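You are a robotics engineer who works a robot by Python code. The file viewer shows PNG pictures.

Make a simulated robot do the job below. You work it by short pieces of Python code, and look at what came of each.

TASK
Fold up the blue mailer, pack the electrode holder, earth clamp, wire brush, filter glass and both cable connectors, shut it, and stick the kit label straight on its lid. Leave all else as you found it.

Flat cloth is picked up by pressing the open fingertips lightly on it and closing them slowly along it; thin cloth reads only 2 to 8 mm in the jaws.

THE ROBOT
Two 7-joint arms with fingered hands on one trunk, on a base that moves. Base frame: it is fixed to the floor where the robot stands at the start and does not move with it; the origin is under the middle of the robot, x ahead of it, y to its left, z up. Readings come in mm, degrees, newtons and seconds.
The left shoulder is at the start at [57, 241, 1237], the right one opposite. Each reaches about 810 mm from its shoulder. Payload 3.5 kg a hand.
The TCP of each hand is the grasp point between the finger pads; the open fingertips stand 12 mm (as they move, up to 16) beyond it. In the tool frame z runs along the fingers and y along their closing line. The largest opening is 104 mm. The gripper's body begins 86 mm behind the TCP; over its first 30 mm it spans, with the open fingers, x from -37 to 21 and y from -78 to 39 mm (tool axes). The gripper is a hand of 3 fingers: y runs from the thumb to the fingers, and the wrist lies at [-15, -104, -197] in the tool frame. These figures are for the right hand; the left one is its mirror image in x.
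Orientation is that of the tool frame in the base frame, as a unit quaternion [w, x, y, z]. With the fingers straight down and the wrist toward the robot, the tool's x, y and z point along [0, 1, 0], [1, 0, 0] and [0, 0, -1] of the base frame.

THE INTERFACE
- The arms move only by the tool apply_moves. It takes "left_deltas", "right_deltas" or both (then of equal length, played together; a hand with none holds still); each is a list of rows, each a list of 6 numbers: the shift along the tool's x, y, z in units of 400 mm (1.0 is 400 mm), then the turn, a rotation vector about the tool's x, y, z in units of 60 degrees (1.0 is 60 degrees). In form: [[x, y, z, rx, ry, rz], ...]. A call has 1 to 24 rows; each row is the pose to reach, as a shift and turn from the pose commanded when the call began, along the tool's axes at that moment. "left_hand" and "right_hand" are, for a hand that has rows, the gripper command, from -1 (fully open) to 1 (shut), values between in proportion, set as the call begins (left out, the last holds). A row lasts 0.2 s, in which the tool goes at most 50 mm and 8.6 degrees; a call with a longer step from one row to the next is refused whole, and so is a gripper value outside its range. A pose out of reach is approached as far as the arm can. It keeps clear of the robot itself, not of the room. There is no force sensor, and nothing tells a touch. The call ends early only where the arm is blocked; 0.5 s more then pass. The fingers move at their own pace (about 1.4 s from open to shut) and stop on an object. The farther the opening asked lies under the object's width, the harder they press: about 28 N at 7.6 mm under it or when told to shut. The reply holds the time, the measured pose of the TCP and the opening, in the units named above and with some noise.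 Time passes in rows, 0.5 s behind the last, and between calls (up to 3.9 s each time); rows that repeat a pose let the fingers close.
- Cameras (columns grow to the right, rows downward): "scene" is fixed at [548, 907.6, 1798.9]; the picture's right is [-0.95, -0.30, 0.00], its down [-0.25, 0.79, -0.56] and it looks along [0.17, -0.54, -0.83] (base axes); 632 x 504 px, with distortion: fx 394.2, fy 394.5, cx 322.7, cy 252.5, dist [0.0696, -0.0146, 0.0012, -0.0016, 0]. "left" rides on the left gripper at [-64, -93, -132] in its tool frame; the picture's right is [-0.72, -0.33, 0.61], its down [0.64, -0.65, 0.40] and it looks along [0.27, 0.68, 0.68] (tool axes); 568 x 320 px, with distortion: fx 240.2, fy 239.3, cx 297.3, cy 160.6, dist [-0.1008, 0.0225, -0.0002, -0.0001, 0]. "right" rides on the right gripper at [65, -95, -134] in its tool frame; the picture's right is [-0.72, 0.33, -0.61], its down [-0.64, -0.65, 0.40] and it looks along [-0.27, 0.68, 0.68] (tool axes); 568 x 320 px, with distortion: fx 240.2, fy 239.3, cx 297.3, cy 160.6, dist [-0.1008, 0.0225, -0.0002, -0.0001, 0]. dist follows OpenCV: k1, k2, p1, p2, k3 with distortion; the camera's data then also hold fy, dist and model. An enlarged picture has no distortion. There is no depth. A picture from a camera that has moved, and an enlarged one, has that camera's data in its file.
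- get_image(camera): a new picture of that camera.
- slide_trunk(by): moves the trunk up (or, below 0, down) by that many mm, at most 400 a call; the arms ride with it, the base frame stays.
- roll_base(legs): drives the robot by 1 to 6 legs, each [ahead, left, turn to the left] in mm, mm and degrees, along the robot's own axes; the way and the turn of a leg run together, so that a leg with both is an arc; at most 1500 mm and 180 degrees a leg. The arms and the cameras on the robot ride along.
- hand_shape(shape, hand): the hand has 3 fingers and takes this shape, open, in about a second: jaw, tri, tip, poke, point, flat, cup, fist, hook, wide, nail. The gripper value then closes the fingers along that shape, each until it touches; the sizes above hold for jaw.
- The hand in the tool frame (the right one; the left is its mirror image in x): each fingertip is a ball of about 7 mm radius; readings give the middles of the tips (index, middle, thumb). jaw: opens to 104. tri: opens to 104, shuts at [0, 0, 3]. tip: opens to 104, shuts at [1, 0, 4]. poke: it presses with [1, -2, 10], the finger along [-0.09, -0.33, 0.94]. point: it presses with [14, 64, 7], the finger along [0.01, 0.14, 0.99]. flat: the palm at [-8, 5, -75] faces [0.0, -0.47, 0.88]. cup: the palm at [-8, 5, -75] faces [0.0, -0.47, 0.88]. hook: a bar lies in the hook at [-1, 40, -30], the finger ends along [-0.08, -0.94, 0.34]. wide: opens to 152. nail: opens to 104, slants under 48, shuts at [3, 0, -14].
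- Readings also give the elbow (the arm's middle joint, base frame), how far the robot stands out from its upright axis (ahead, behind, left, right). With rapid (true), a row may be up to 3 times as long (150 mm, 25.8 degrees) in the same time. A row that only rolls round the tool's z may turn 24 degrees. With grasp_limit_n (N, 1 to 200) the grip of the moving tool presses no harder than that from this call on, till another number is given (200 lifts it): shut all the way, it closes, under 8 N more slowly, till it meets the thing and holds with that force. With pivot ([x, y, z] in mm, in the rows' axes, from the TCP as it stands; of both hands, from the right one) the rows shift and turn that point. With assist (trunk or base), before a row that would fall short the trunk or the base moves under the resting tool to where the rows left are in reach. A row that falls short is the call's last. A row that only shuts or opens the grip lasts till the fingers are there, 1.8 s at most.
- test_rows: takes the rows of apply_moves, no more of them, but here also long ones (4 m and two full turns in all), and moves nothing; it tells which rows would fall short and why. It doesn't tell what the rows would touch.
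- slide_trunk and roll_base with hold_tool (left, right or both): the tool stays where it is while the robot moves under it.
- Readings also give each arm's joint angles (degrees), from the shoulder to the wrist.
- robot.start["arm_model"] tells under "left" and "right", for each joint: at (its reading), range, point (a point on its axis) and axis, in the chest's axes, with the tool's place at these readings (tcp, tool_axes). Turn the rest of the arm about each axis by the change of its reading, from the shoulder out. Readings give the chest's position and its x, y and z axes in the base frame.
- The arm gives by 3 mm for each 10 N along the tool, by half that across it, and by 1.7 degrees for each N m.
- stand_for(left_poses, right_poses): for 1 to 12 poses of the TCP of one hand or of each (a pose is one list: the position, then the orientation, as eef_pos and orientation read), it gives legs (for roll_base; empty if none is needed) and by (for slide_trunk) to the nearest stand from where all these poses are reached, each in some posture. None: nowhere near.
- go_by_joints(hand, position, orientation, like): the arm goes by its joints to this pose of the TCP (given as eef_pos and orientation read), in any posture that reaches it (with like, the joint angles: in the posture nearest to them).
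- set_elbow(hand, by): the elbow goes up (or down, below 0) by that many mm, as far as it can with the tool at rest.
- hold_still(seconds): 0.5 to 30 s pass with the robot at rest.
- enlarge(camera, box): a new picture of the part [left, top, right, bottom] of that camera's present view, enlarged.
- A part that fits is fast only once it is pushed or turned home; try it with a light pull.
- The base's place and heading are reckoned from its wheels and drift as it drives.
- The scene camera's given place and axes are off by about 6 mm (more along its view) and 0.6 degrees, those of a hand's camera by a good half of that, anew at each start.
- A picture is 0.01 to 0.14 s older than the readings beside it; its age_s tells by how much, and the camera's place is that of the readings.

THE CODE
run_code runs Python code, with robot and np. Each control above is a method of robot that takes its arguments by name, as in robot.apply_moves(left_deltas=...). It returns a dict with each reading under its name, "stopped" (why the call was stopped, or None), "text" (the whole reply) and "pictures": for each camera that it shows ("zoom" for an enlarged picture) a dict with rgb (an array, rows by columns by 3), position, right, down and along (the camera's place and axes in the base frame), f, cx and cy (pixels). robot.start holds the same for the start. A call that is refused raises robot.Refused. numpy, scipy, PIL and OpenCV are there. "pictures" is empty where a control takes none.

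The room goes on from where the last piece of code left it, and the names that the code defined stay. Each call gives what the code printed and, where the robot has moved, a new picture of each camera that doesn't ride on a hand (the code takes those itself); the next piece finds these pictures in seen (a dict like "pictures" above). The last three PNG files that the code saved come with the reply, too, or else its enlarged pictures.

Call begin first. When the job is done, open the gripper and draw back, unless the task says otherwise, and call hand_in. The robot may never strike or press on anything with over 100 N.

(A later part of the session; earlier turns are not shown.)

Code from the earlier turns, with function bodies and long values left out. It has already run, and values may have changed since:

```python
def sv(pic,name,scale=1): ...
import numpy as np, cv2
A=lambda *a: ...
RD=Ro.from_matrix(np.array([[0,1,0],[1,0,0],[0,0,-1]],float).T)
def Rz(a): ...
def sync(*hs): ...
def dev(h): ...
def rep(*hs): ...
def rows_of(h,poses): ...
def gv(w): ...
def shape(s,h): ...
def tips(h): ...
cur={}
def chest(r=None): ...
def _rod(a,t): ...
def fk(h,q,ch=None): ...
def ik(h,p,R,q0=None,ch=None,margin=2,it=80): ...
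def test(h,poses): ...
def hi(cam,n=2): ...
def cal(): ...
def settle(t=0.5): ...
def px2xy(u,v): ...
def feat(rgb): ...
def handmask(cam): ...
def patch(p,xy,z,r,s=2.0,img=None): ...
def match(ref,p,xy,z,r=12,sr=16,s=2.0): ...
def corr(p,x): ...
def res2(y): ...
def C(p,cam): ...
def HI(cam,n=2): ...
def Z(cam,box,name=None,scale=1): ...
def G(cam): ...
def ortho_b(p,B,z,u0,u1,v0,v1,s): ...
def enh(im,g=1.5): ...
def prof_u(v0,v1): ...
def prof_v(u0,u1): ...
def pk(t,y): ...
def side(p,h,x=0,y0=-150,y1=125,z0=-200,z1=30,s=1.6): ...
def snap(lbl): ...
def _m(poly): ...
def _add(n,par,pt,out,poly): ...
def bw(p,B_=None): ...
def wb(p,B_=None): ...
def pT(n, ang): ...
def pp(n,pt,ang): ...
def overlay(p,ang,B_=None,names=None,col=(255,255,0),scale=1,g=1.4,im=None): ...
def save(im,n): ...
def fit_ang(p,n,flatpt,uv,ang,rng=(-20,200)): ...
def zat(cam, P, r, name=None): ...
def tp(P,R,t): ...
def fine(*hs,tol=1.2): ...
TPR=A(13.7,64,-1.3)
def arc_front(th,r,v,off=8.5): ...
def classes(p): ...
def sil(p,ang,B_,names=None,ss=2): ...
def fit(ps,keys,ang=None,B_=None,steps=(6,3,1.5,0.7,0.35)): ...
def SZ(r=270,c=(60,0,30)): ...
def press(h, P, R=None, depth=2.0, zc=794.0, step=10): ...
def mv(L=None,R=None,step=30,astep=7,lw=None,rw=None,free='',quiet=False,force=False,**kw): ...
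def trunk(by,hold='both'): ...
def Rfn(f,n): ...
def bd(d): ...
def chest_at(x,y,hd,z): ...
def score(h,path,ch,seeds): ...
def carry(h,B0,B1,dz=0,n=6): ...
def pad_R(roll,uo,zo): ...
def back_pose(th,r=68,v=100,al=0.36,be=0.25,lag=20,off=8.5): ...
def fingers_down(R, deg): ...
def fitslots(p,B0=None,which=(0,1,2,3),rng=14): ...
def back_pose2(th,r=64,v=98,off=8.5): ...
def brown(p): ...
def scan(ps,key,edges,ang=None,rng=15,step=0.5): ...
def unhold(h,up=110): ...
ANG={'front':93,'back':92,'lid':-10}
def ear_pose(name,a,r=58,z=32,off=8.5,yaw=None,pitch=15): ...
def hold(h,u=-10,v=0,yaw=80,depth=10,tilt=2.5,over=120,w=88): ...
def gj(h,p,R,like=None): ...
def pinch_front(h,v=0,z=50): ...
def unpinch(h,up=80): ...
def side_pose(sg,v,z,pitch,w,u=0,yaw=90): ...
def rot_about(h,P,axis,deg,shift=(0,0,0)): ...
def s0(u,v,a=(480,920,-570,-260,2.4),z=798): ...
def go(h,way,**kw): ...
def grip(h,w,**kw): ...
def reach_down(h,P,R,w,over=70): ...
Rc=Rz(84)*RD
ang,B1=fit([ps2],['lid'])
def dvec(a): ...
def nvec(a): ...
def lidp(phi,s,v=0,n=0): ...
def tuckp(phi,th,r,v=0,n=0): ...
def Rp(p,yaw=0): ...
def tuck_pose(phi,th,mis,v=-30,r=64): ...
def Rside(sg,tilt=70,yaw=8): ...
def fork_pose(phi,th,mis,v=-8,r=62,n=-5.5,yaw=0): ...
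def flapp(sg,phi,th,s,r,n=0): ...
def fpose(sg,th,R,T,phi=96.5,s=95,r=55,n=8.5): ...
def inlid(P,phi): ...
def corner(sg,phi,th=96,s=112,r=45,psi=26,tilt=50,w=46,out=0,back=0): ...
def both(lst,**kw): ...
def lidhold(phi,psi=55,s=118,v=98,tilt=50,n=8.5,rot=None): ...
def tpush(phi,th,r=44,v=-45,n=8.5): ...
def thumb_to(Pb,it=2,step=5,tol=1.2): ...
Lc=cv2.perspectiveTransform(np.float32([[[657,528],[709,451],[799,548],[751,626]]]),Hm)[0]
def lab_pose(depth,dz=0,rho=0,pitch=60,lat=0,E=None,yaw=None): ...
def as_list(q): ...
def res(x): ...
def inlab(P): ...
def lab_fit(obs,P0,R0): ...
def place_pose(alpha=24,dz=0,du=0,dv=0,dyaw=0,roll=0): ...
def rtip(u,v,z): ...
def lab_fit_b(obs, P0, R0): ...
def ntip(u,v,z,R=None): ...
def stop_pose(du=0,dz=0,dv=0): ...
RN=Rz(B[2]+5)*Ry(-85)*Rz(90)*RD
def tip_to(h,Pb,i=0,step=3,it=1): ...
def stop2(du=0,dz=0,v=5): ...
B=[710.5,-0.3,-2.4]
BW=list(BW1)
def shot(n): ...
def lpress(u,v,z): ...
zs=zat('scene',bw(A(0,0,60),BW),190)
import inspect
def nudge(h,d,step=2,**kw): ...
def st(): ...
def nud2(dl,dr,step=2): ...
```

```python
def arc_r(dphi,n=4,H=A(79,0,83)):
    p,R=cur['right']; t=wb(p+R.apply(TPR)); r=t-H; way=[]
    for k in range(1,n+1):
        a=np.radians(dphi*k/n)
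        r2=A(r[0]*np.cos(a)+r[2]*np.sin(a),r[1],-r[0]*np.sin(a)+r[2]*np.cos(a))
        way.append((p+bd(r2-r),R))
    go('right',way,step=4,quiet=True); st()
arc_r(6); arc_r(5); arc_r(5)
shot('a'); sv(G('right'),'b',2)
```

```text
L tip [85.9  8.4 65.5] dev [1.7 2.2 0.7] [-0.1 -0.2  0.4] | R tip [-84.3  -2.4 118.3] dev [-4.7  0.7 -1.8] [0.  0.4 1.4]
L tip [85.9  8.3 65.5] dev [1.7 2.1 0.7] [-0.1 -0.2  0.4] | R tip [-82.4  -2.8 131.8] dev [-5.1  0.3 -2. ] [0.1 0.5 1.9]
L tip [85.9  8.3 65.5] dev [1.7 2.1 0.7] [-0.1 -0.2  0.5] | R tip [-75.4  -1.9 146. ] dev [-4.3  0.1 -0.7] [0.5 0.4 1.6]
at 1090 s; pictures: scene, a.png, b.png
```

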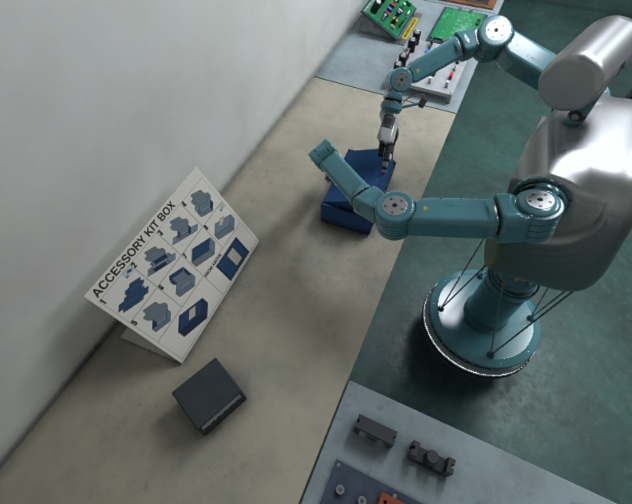

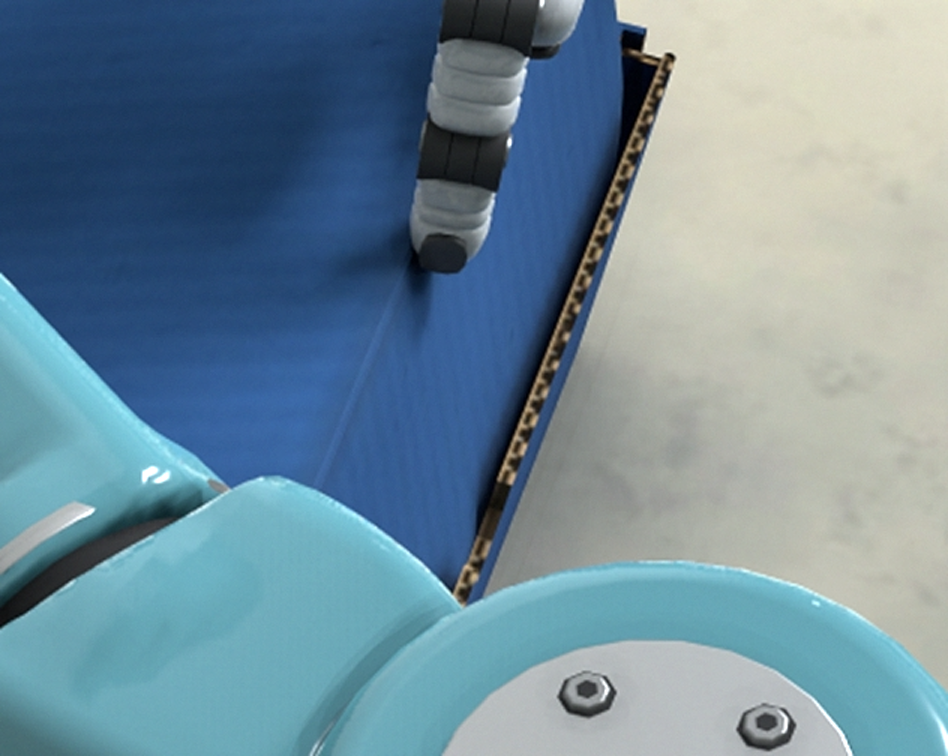

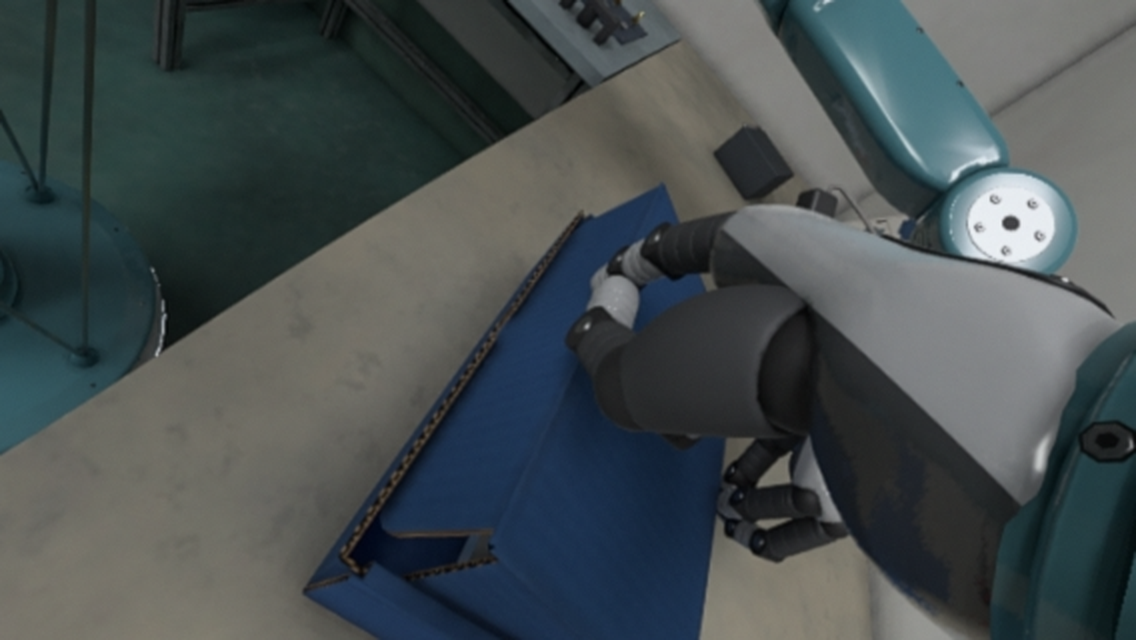

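```python
arc_r(6); arc_r(6); arc_r(6)
z=zat('scene',bw(A(0,0,84),BW),220); save(enh(z['rgb'],1.3),'a'); sv(G('right'),'b',2)
```

```text
L tip [85.9  8.3 65.6] dev [1.7 2.1 0.8] [-0.1 -0.2  0.5] | R tip [-69.1  -3.1 164.8] dev [-5.   1.1  1.8] [0.5 0.4 1.7]
L tip [83.3  6.6 64.1] dev [-1.   0.5 -0.7] [-0.1 -0.  -0.1] | R tip [-52.3  -4.2 177.8] dev [ 0.8 -0.7  1.1] [0. 0. 0.]
L tip [83.3  6.5 64. ] dev [-1.   0.4 -0.8] [-0.1 -0.  -0.1] | R tip [-41.3  -4.3 189.9] dev [ 1.2 -0.9 -0.1] [0.  0.1 0. ]
at 1096 s; pictures: scene, a.png, b.png
```

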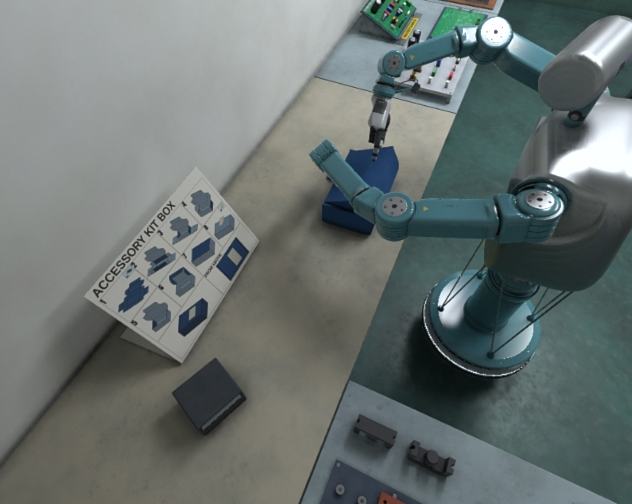

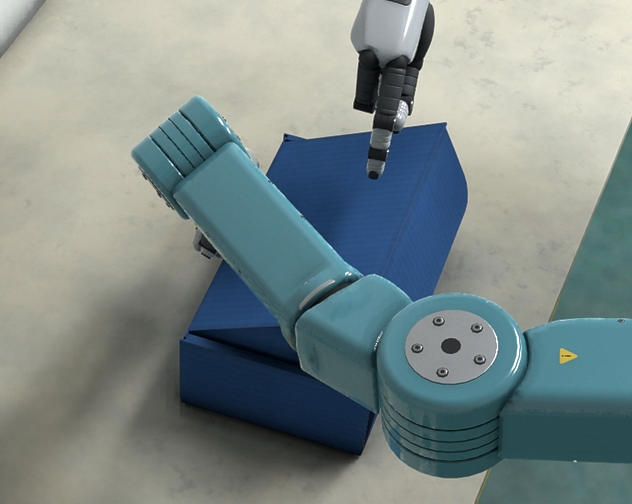

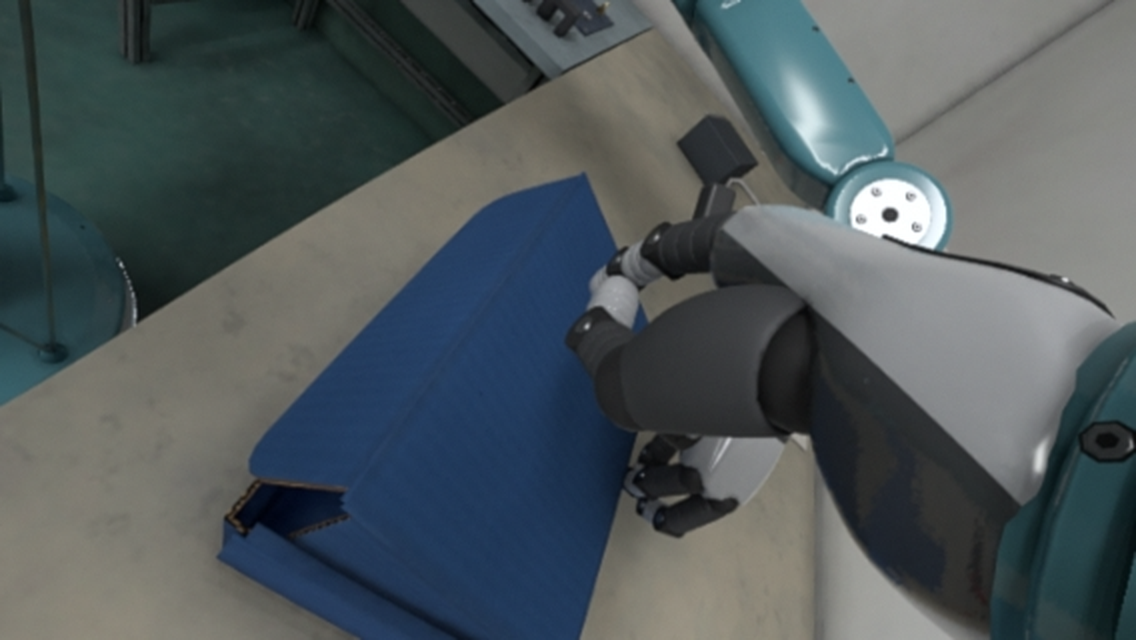

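```python
print(np.round(RN.as_matrix(),2))
nudge('left',(12,0,0),step=6)
nudge('left',(0,0,70),step=20)
p,R=cur['left']
mv(L=(bw(A(40,260,200)),Rz(B[2]-60)*RD),step=30)
nudge('right',(-80,-20,10),step=20)
z=zat('scene',bw(A(0,0,84),BW),220); save(enh(z['rgb'],1.3),'a'); sv(G('right'),'b',2); sv(G('left'),'c',2)
```

```text
[[-0.1 -0.1  1. ]
 [-0.   1.   0.1]
 [-1.   0.  -0.1]]
left tips [array([96.7,  7.3, 64.5]), array([115.6,   7.9,  67. ]), array([104.2,  11.6,  67.7])] dev [ 0.4  1.1 -0.3]
left tips [array([ 94.8,   6.7, 134. ]), array([113.7,   7.3, 136.5]), array([102.3,  11. , 137.2])] dev [-1.5  0.6 -0.8]
L pos [759.7 258.1 981.4] dev [-1.7  0.3  1.4] ang [-0.3 -0.3  0.2] w 0.0 j [101  68 -74  80 109 -74 -37]
right tips [array([-121.6,  -24.4,  198.7])] dev [ 0.9 -0.9 -1.1]
at 1103 s; pictures: scene, a.png, b.png, c.png
```

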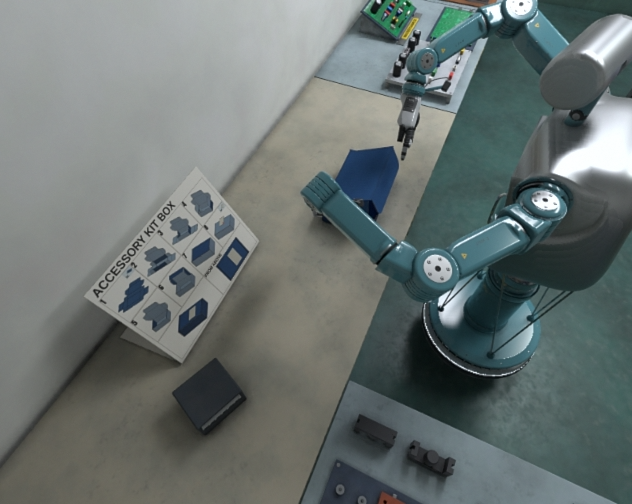

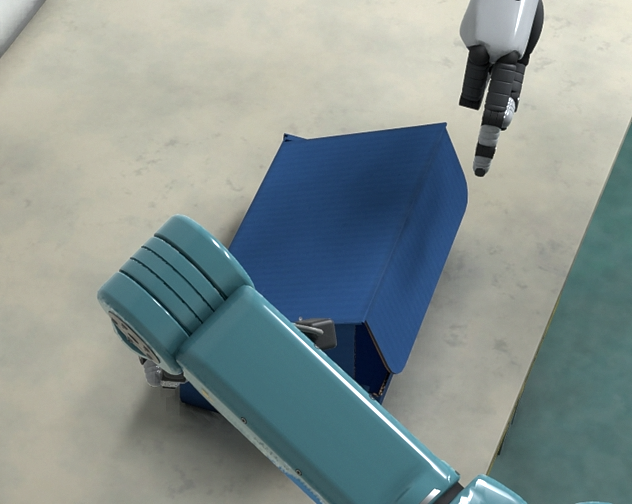

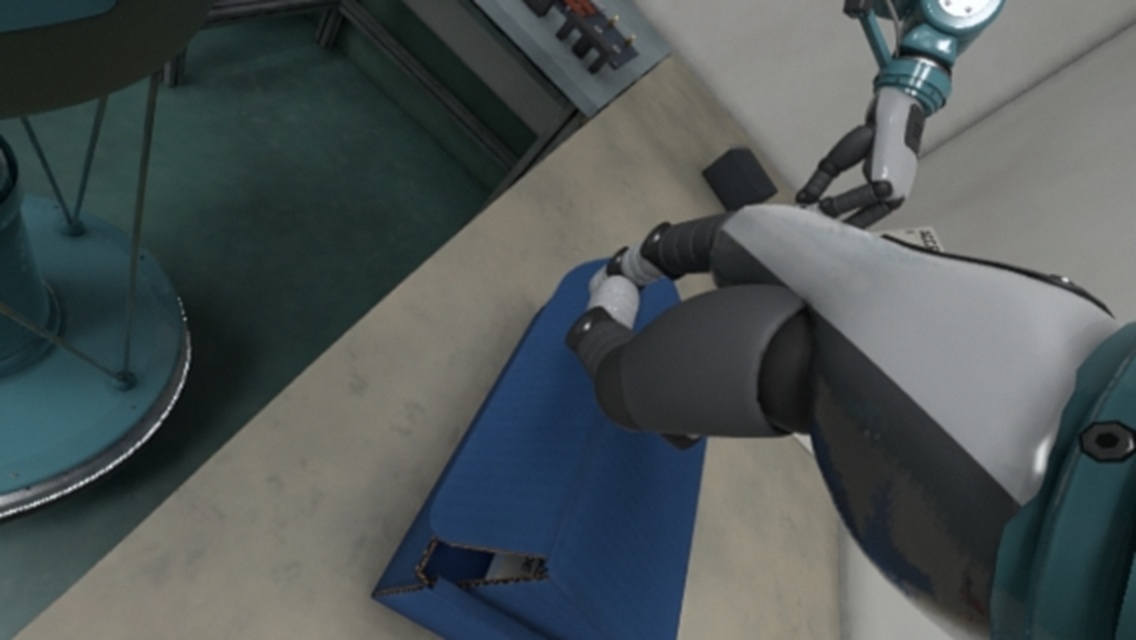

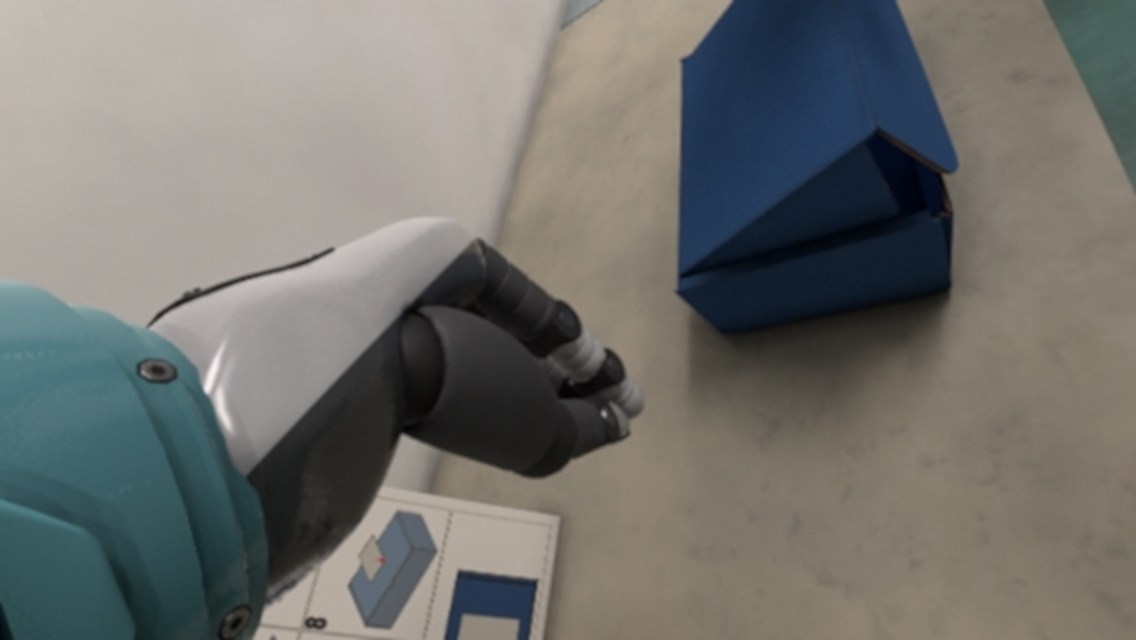

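```python
r=robot.enlarge(camera='right',box=[200,250,300,320]); z=r['pictures']['zoom']; save(enh(z['rgb'],1.8),'a')
```

```text
at 1103 s; pictures: a.png
```

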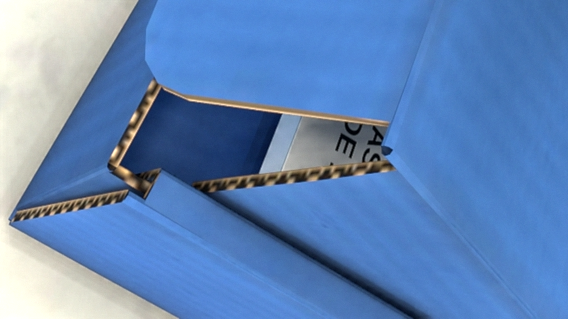

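```python
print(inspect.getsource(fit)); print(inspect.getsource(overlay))
ang=dict(ANG); ang.update(lid=64,tuck=72,front=85,dl=88,dr=88)
zs=zat('scene',bw(A(0,0,84),BW),220)
a2,BW2=fit([zs],['lid','tuck'],ang,list(BW),None) if False else (ang,BW)
save(overlay(zs,ang,BW,2,1.3),'a'); Lc=G('left'); save(overlay(Lc,ang,B,2,1.3),'b'); Rc=G('right'); save(overlay(Rc,ang,B,2,1.3),'c')
```

```text
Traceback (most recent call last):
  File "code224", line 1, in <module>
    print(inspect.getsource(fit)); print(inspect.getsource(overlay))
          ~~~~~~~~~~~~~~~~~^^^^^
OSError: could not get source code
at 1103 s; pictures: none, as the robot has not moved
```

```python
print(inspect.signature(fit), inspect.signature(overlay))
ang=dict(ANG); ang.update(lid=64,tuck=72,front=85,dl=88,dr=88)
zs=zat('scene',bw(A(0,0,84),BW),220)
save(overlay(zs,ang,BW,2,1.3),'a'); Lc=G('left'); save(overlay(Lc,ang,B,2,1.3),'b'); Rc=G('right'); save(overlay(Rc,ang,B,2,1.3),'c')
```

```text
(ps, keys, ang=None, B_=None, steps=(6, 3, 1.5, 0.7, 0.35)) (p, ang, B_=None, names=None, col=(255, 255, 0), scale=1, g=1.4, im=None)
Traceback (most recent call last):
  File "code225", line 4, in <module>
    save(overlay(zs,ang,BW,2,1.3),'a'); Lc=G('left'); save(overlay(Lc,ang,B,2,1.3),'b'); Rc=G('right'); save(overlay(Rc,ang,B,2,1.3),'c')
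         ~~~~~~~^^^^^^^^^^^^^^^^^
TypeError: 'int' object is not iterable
at 1103 s; pictures: 2200_zoom.png
```

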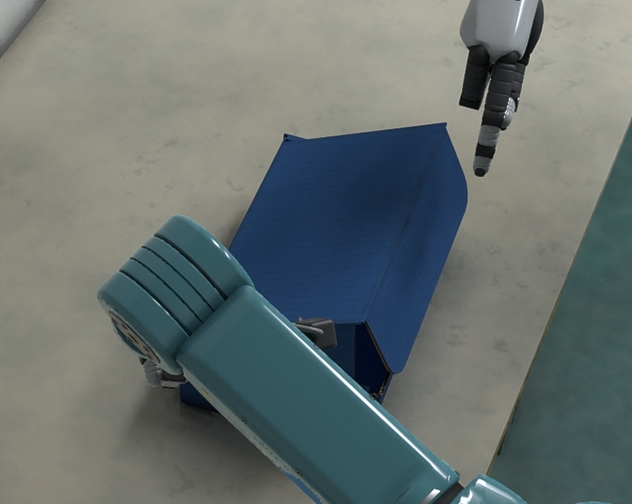

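```python
save(overlay(zs,ang,BW,scale=2,g=1.3),'a'); Lc=G('left'); save(overlay(Lc,ang,B,scale=2,g=1.3),'b'); Rc=G('right'); save(overlay(Rc,ang,B,scale=2,g=1.3),'c')
```

```text
at 1103 s; pictures: a.png, b.png, c.png
```

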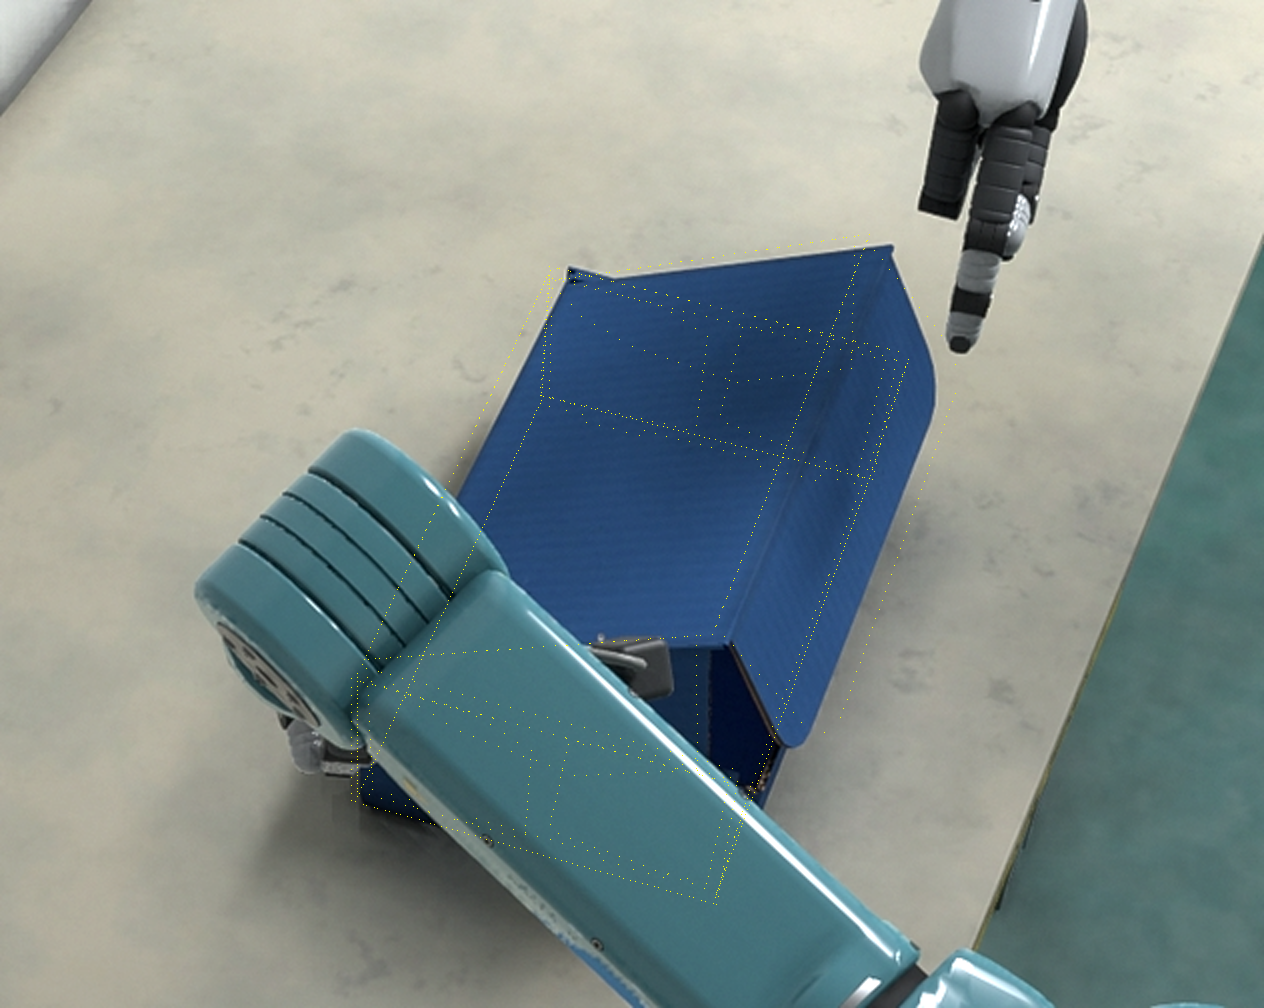

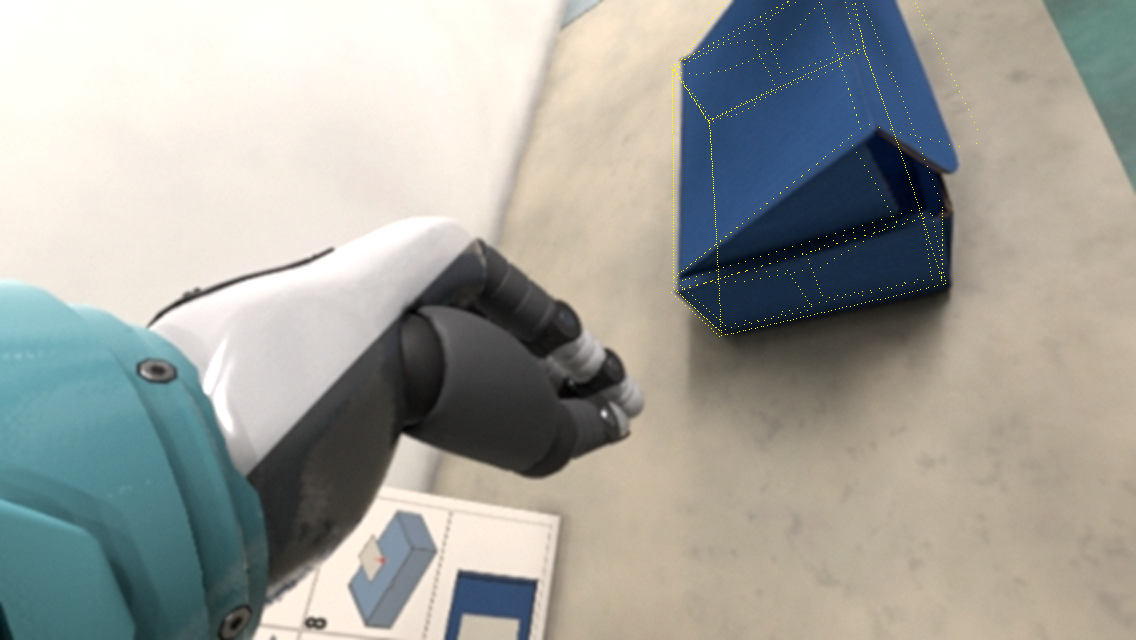

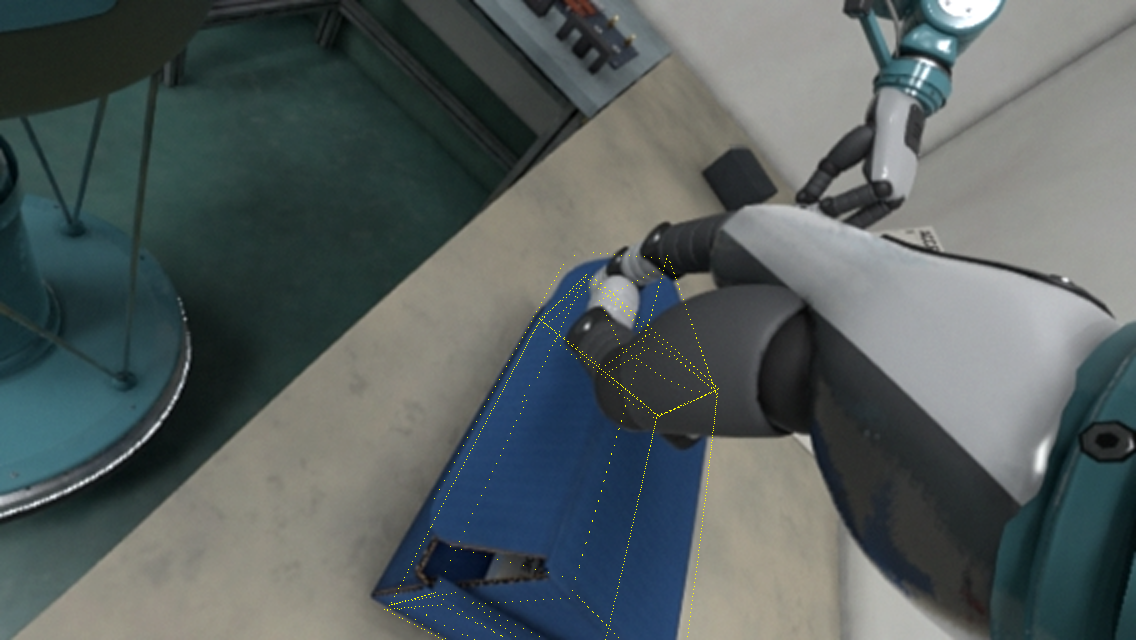

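```python
ang.update(lid=66,tuck=85)
a2,B2=fit([Lc,Rc],['lid','tuck'],ang,[704,-1,-3.0]); print({k:a2[k] for k in ['lid','tuck']},B2)
a3,BW2=fit([zs],['lid','tuck'],a2,[705,6,-3.0]); print({k:a3[k] for k in ['lid','tuck']},BW2)
save(overlay(zs,a3,BW2,scale=2,g=1.3),'a'); save(overlay(Lc,a2,B2,scale=2,g=1.3),'b');  save(overlay(Rc,a2,B2,scale=2,g=1.3),'c')
```

```text
{'lid': 68.3, 'tuck': 85.0} [704.0, -1.0, -3.0]
{'lid': 66.0, 'tuck': 87.3} [705.0, 6.0, -3.0]
at 1103 s; pictures: a.png, b.png, c.png
```

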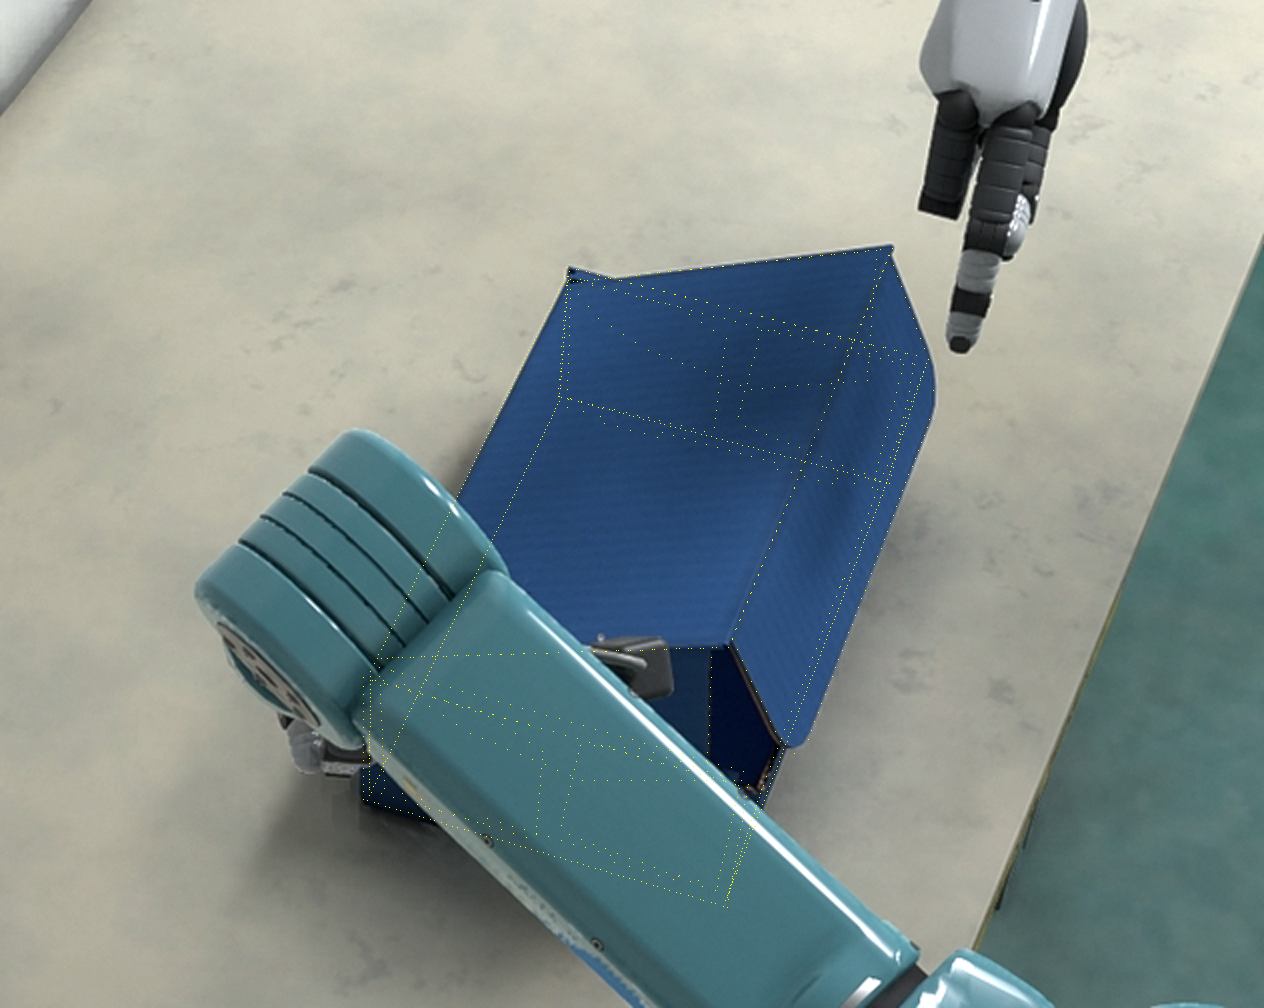

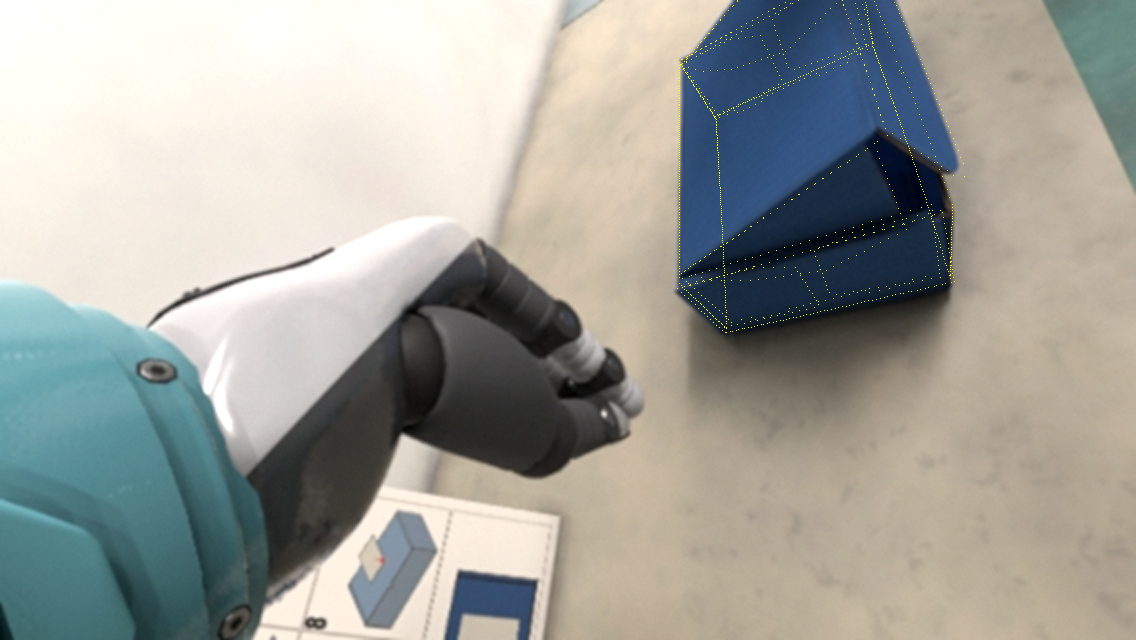

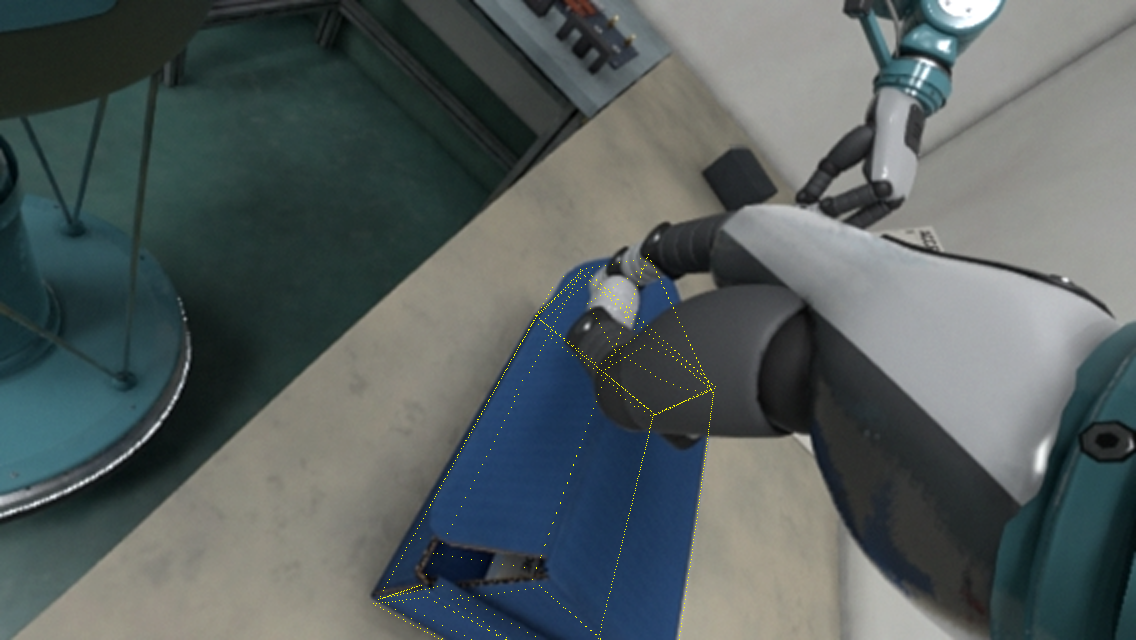

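```python
B=[704.5,-1.0,-3.3]; BW=[705.5,6,-3.2]; ANG.update(lid=65.5,tuck=86,front=85,dl=88,dr=88)
sync('right')
way=[ntip(-150,0,130),ntip(-135,0,72)]
print(test('right',way))
mv(R=way,step=25)
print(wb(tips('right')[0]))
sv(G('right'),'b',2); sv(G('left'),'c',2)
```

```text
every row is in reach
right fingertips at the last pose, as now bent (base frame): [[570.0, 6.0, 852.0], [519.0, -66.0, 881.0], [545.0, -27.0, 851.0]]
R pos [575.3 -56.  865.9] dev [0.  1.  0.4] ang [ 0.1  0.1 -0.3] w 96.1 j [ 108    9 -145  125  -42  -76   49]
[-134.    -1.5   71.9]
at 1107 s; pictures: scene, b.png, c.png
```

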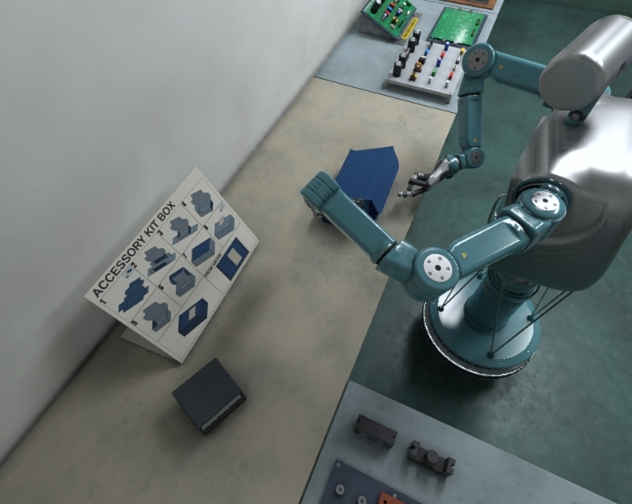

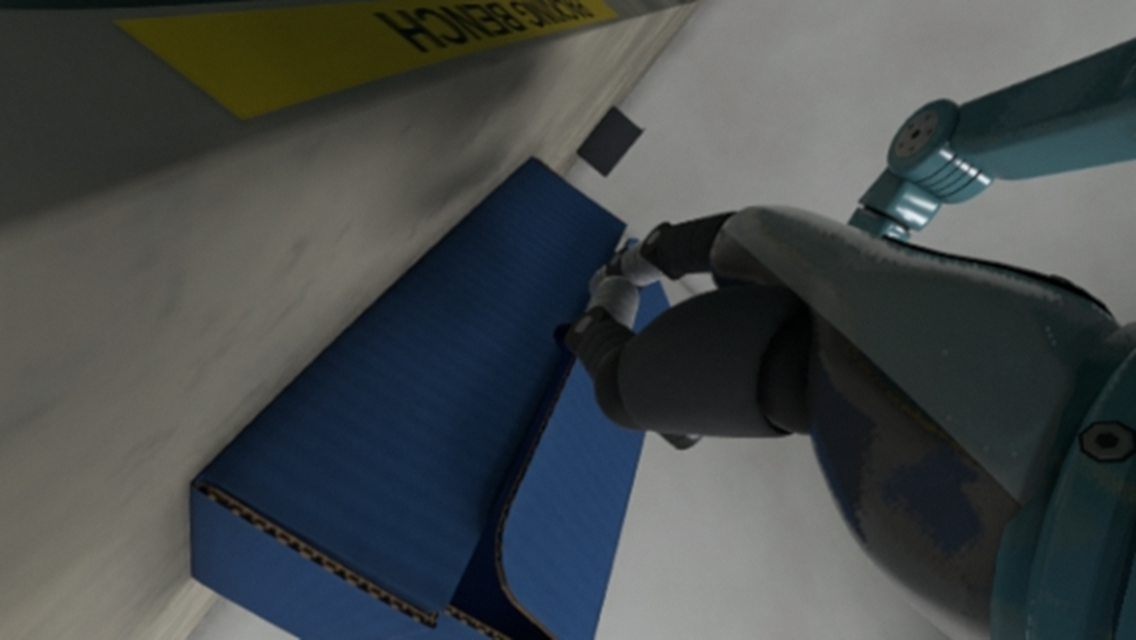

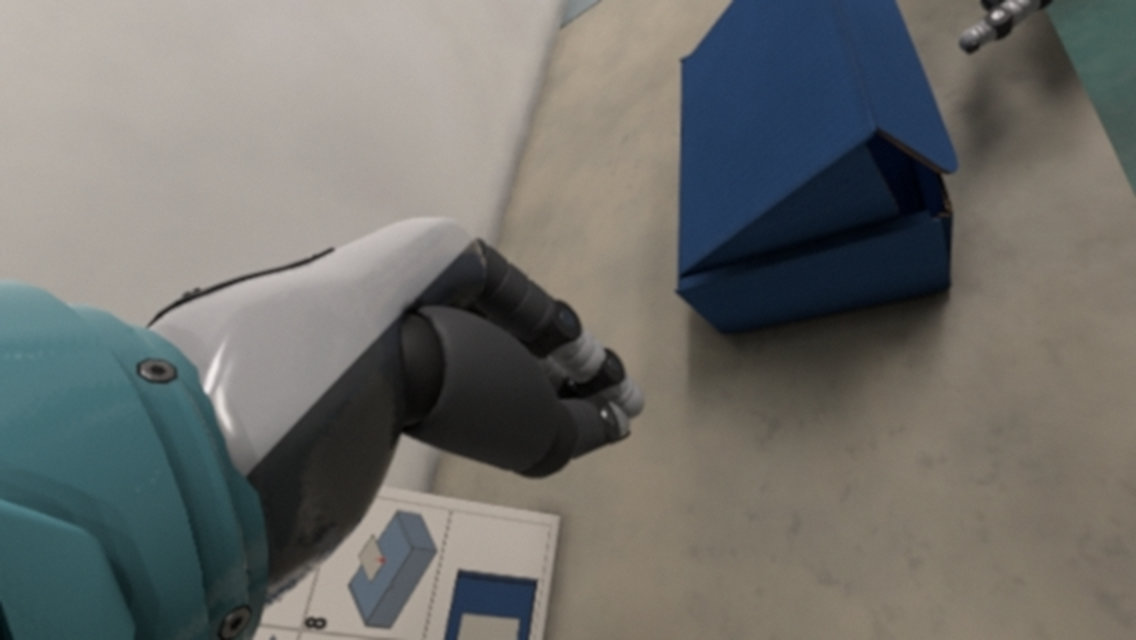

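```python
mv(R=[ntip(-101,1,72),ntip(-96,1,80),ntip(-84,1,84)],step=6)
print(wb(tips('right')[0]))
mv(R=[ntip(-80,1,110)],step=5)
print(wb(tips('right')[0]))
sv(G('right'),'b',2); sv(G('left'),'c',2)
```

```text
R pos [625.8 -56.1 878. ] dev [-0.5  2.9  0.5] ang [ 0.   0.1 -0.2] w 96.1 j [  99   22 -128  118  -43  -55   40]
[-82.7   2.7  83.8]
R pos [629.7 -60.  903.5] dev [-0.5 -0.8 -0. ] ang [-0.1  0.1 -0.3] w 0.0 j [ 103   23 -126  121  -40  -54   38]
[-79.3  -0.2 110.4]
at 1111 s; pictures: scene, b.png, c.png
```

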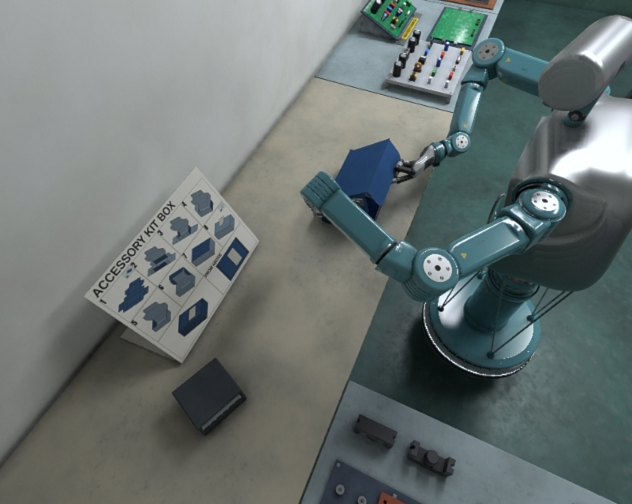

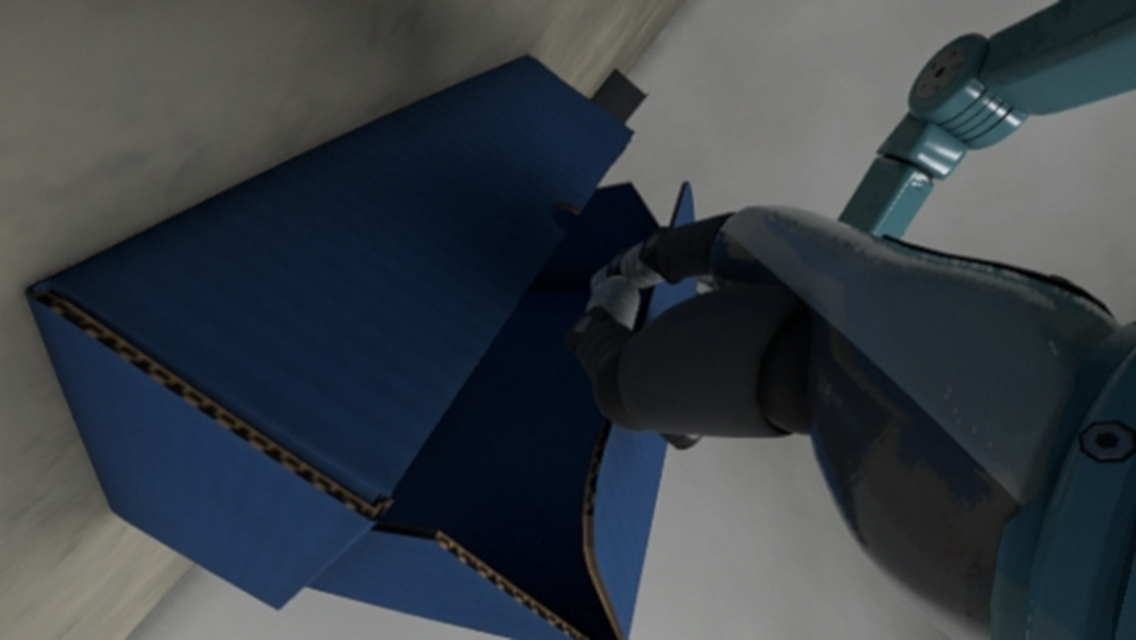

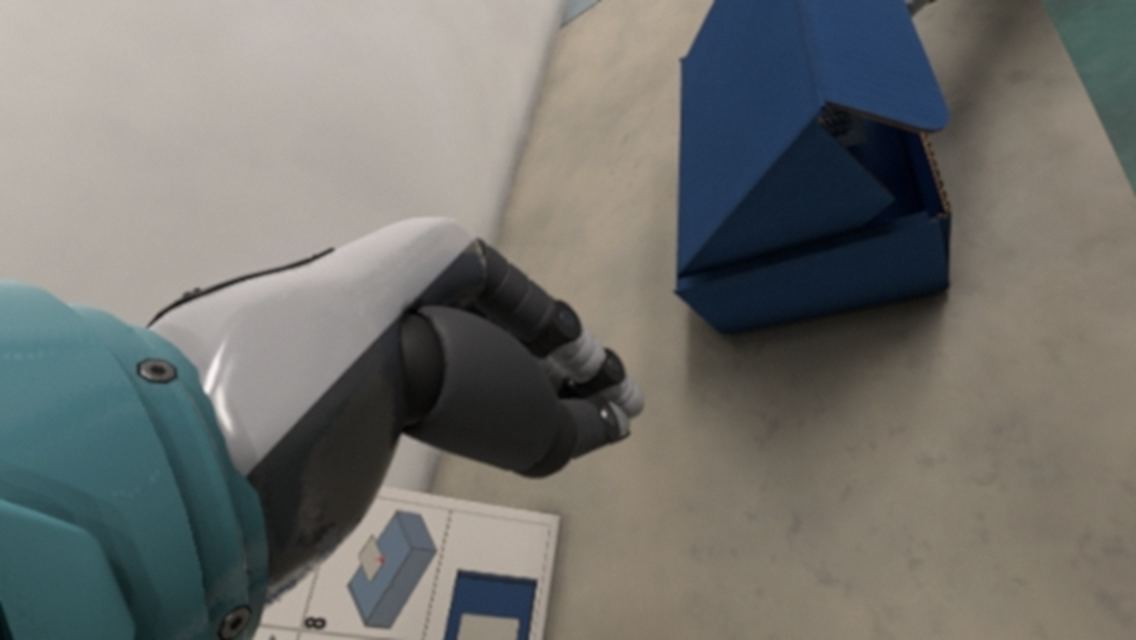

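```python
def under(phi,ins=20):
    a=np.radians(phi-24.7); return ntip(81.6-182*np.cos(a)+ins,1,83+182*np.sin(a)-11)
mv(R=[under(p) for p in (42,48,54,60,66)],step=10)
print(wb(tips('right')[0]))
sv(G('right'),'b',2); sv(G('left'),'c',2); z=zat('scene',bw(A(0,0,84),BW),220); save(enh(z['rgb'],1.3),'a')
```

```text
R pos [673.6 -62.1 985.5] dev [-1.4 -0.3 -0.2] ang [-0.1  0.1 -0.3] w 95.9 j [ 114   24 -120  118  -28  -43   40]
[-34.6  -0.8 192.6]
at 1113 s; pictures: scene, b.png, c.png, a.png
```

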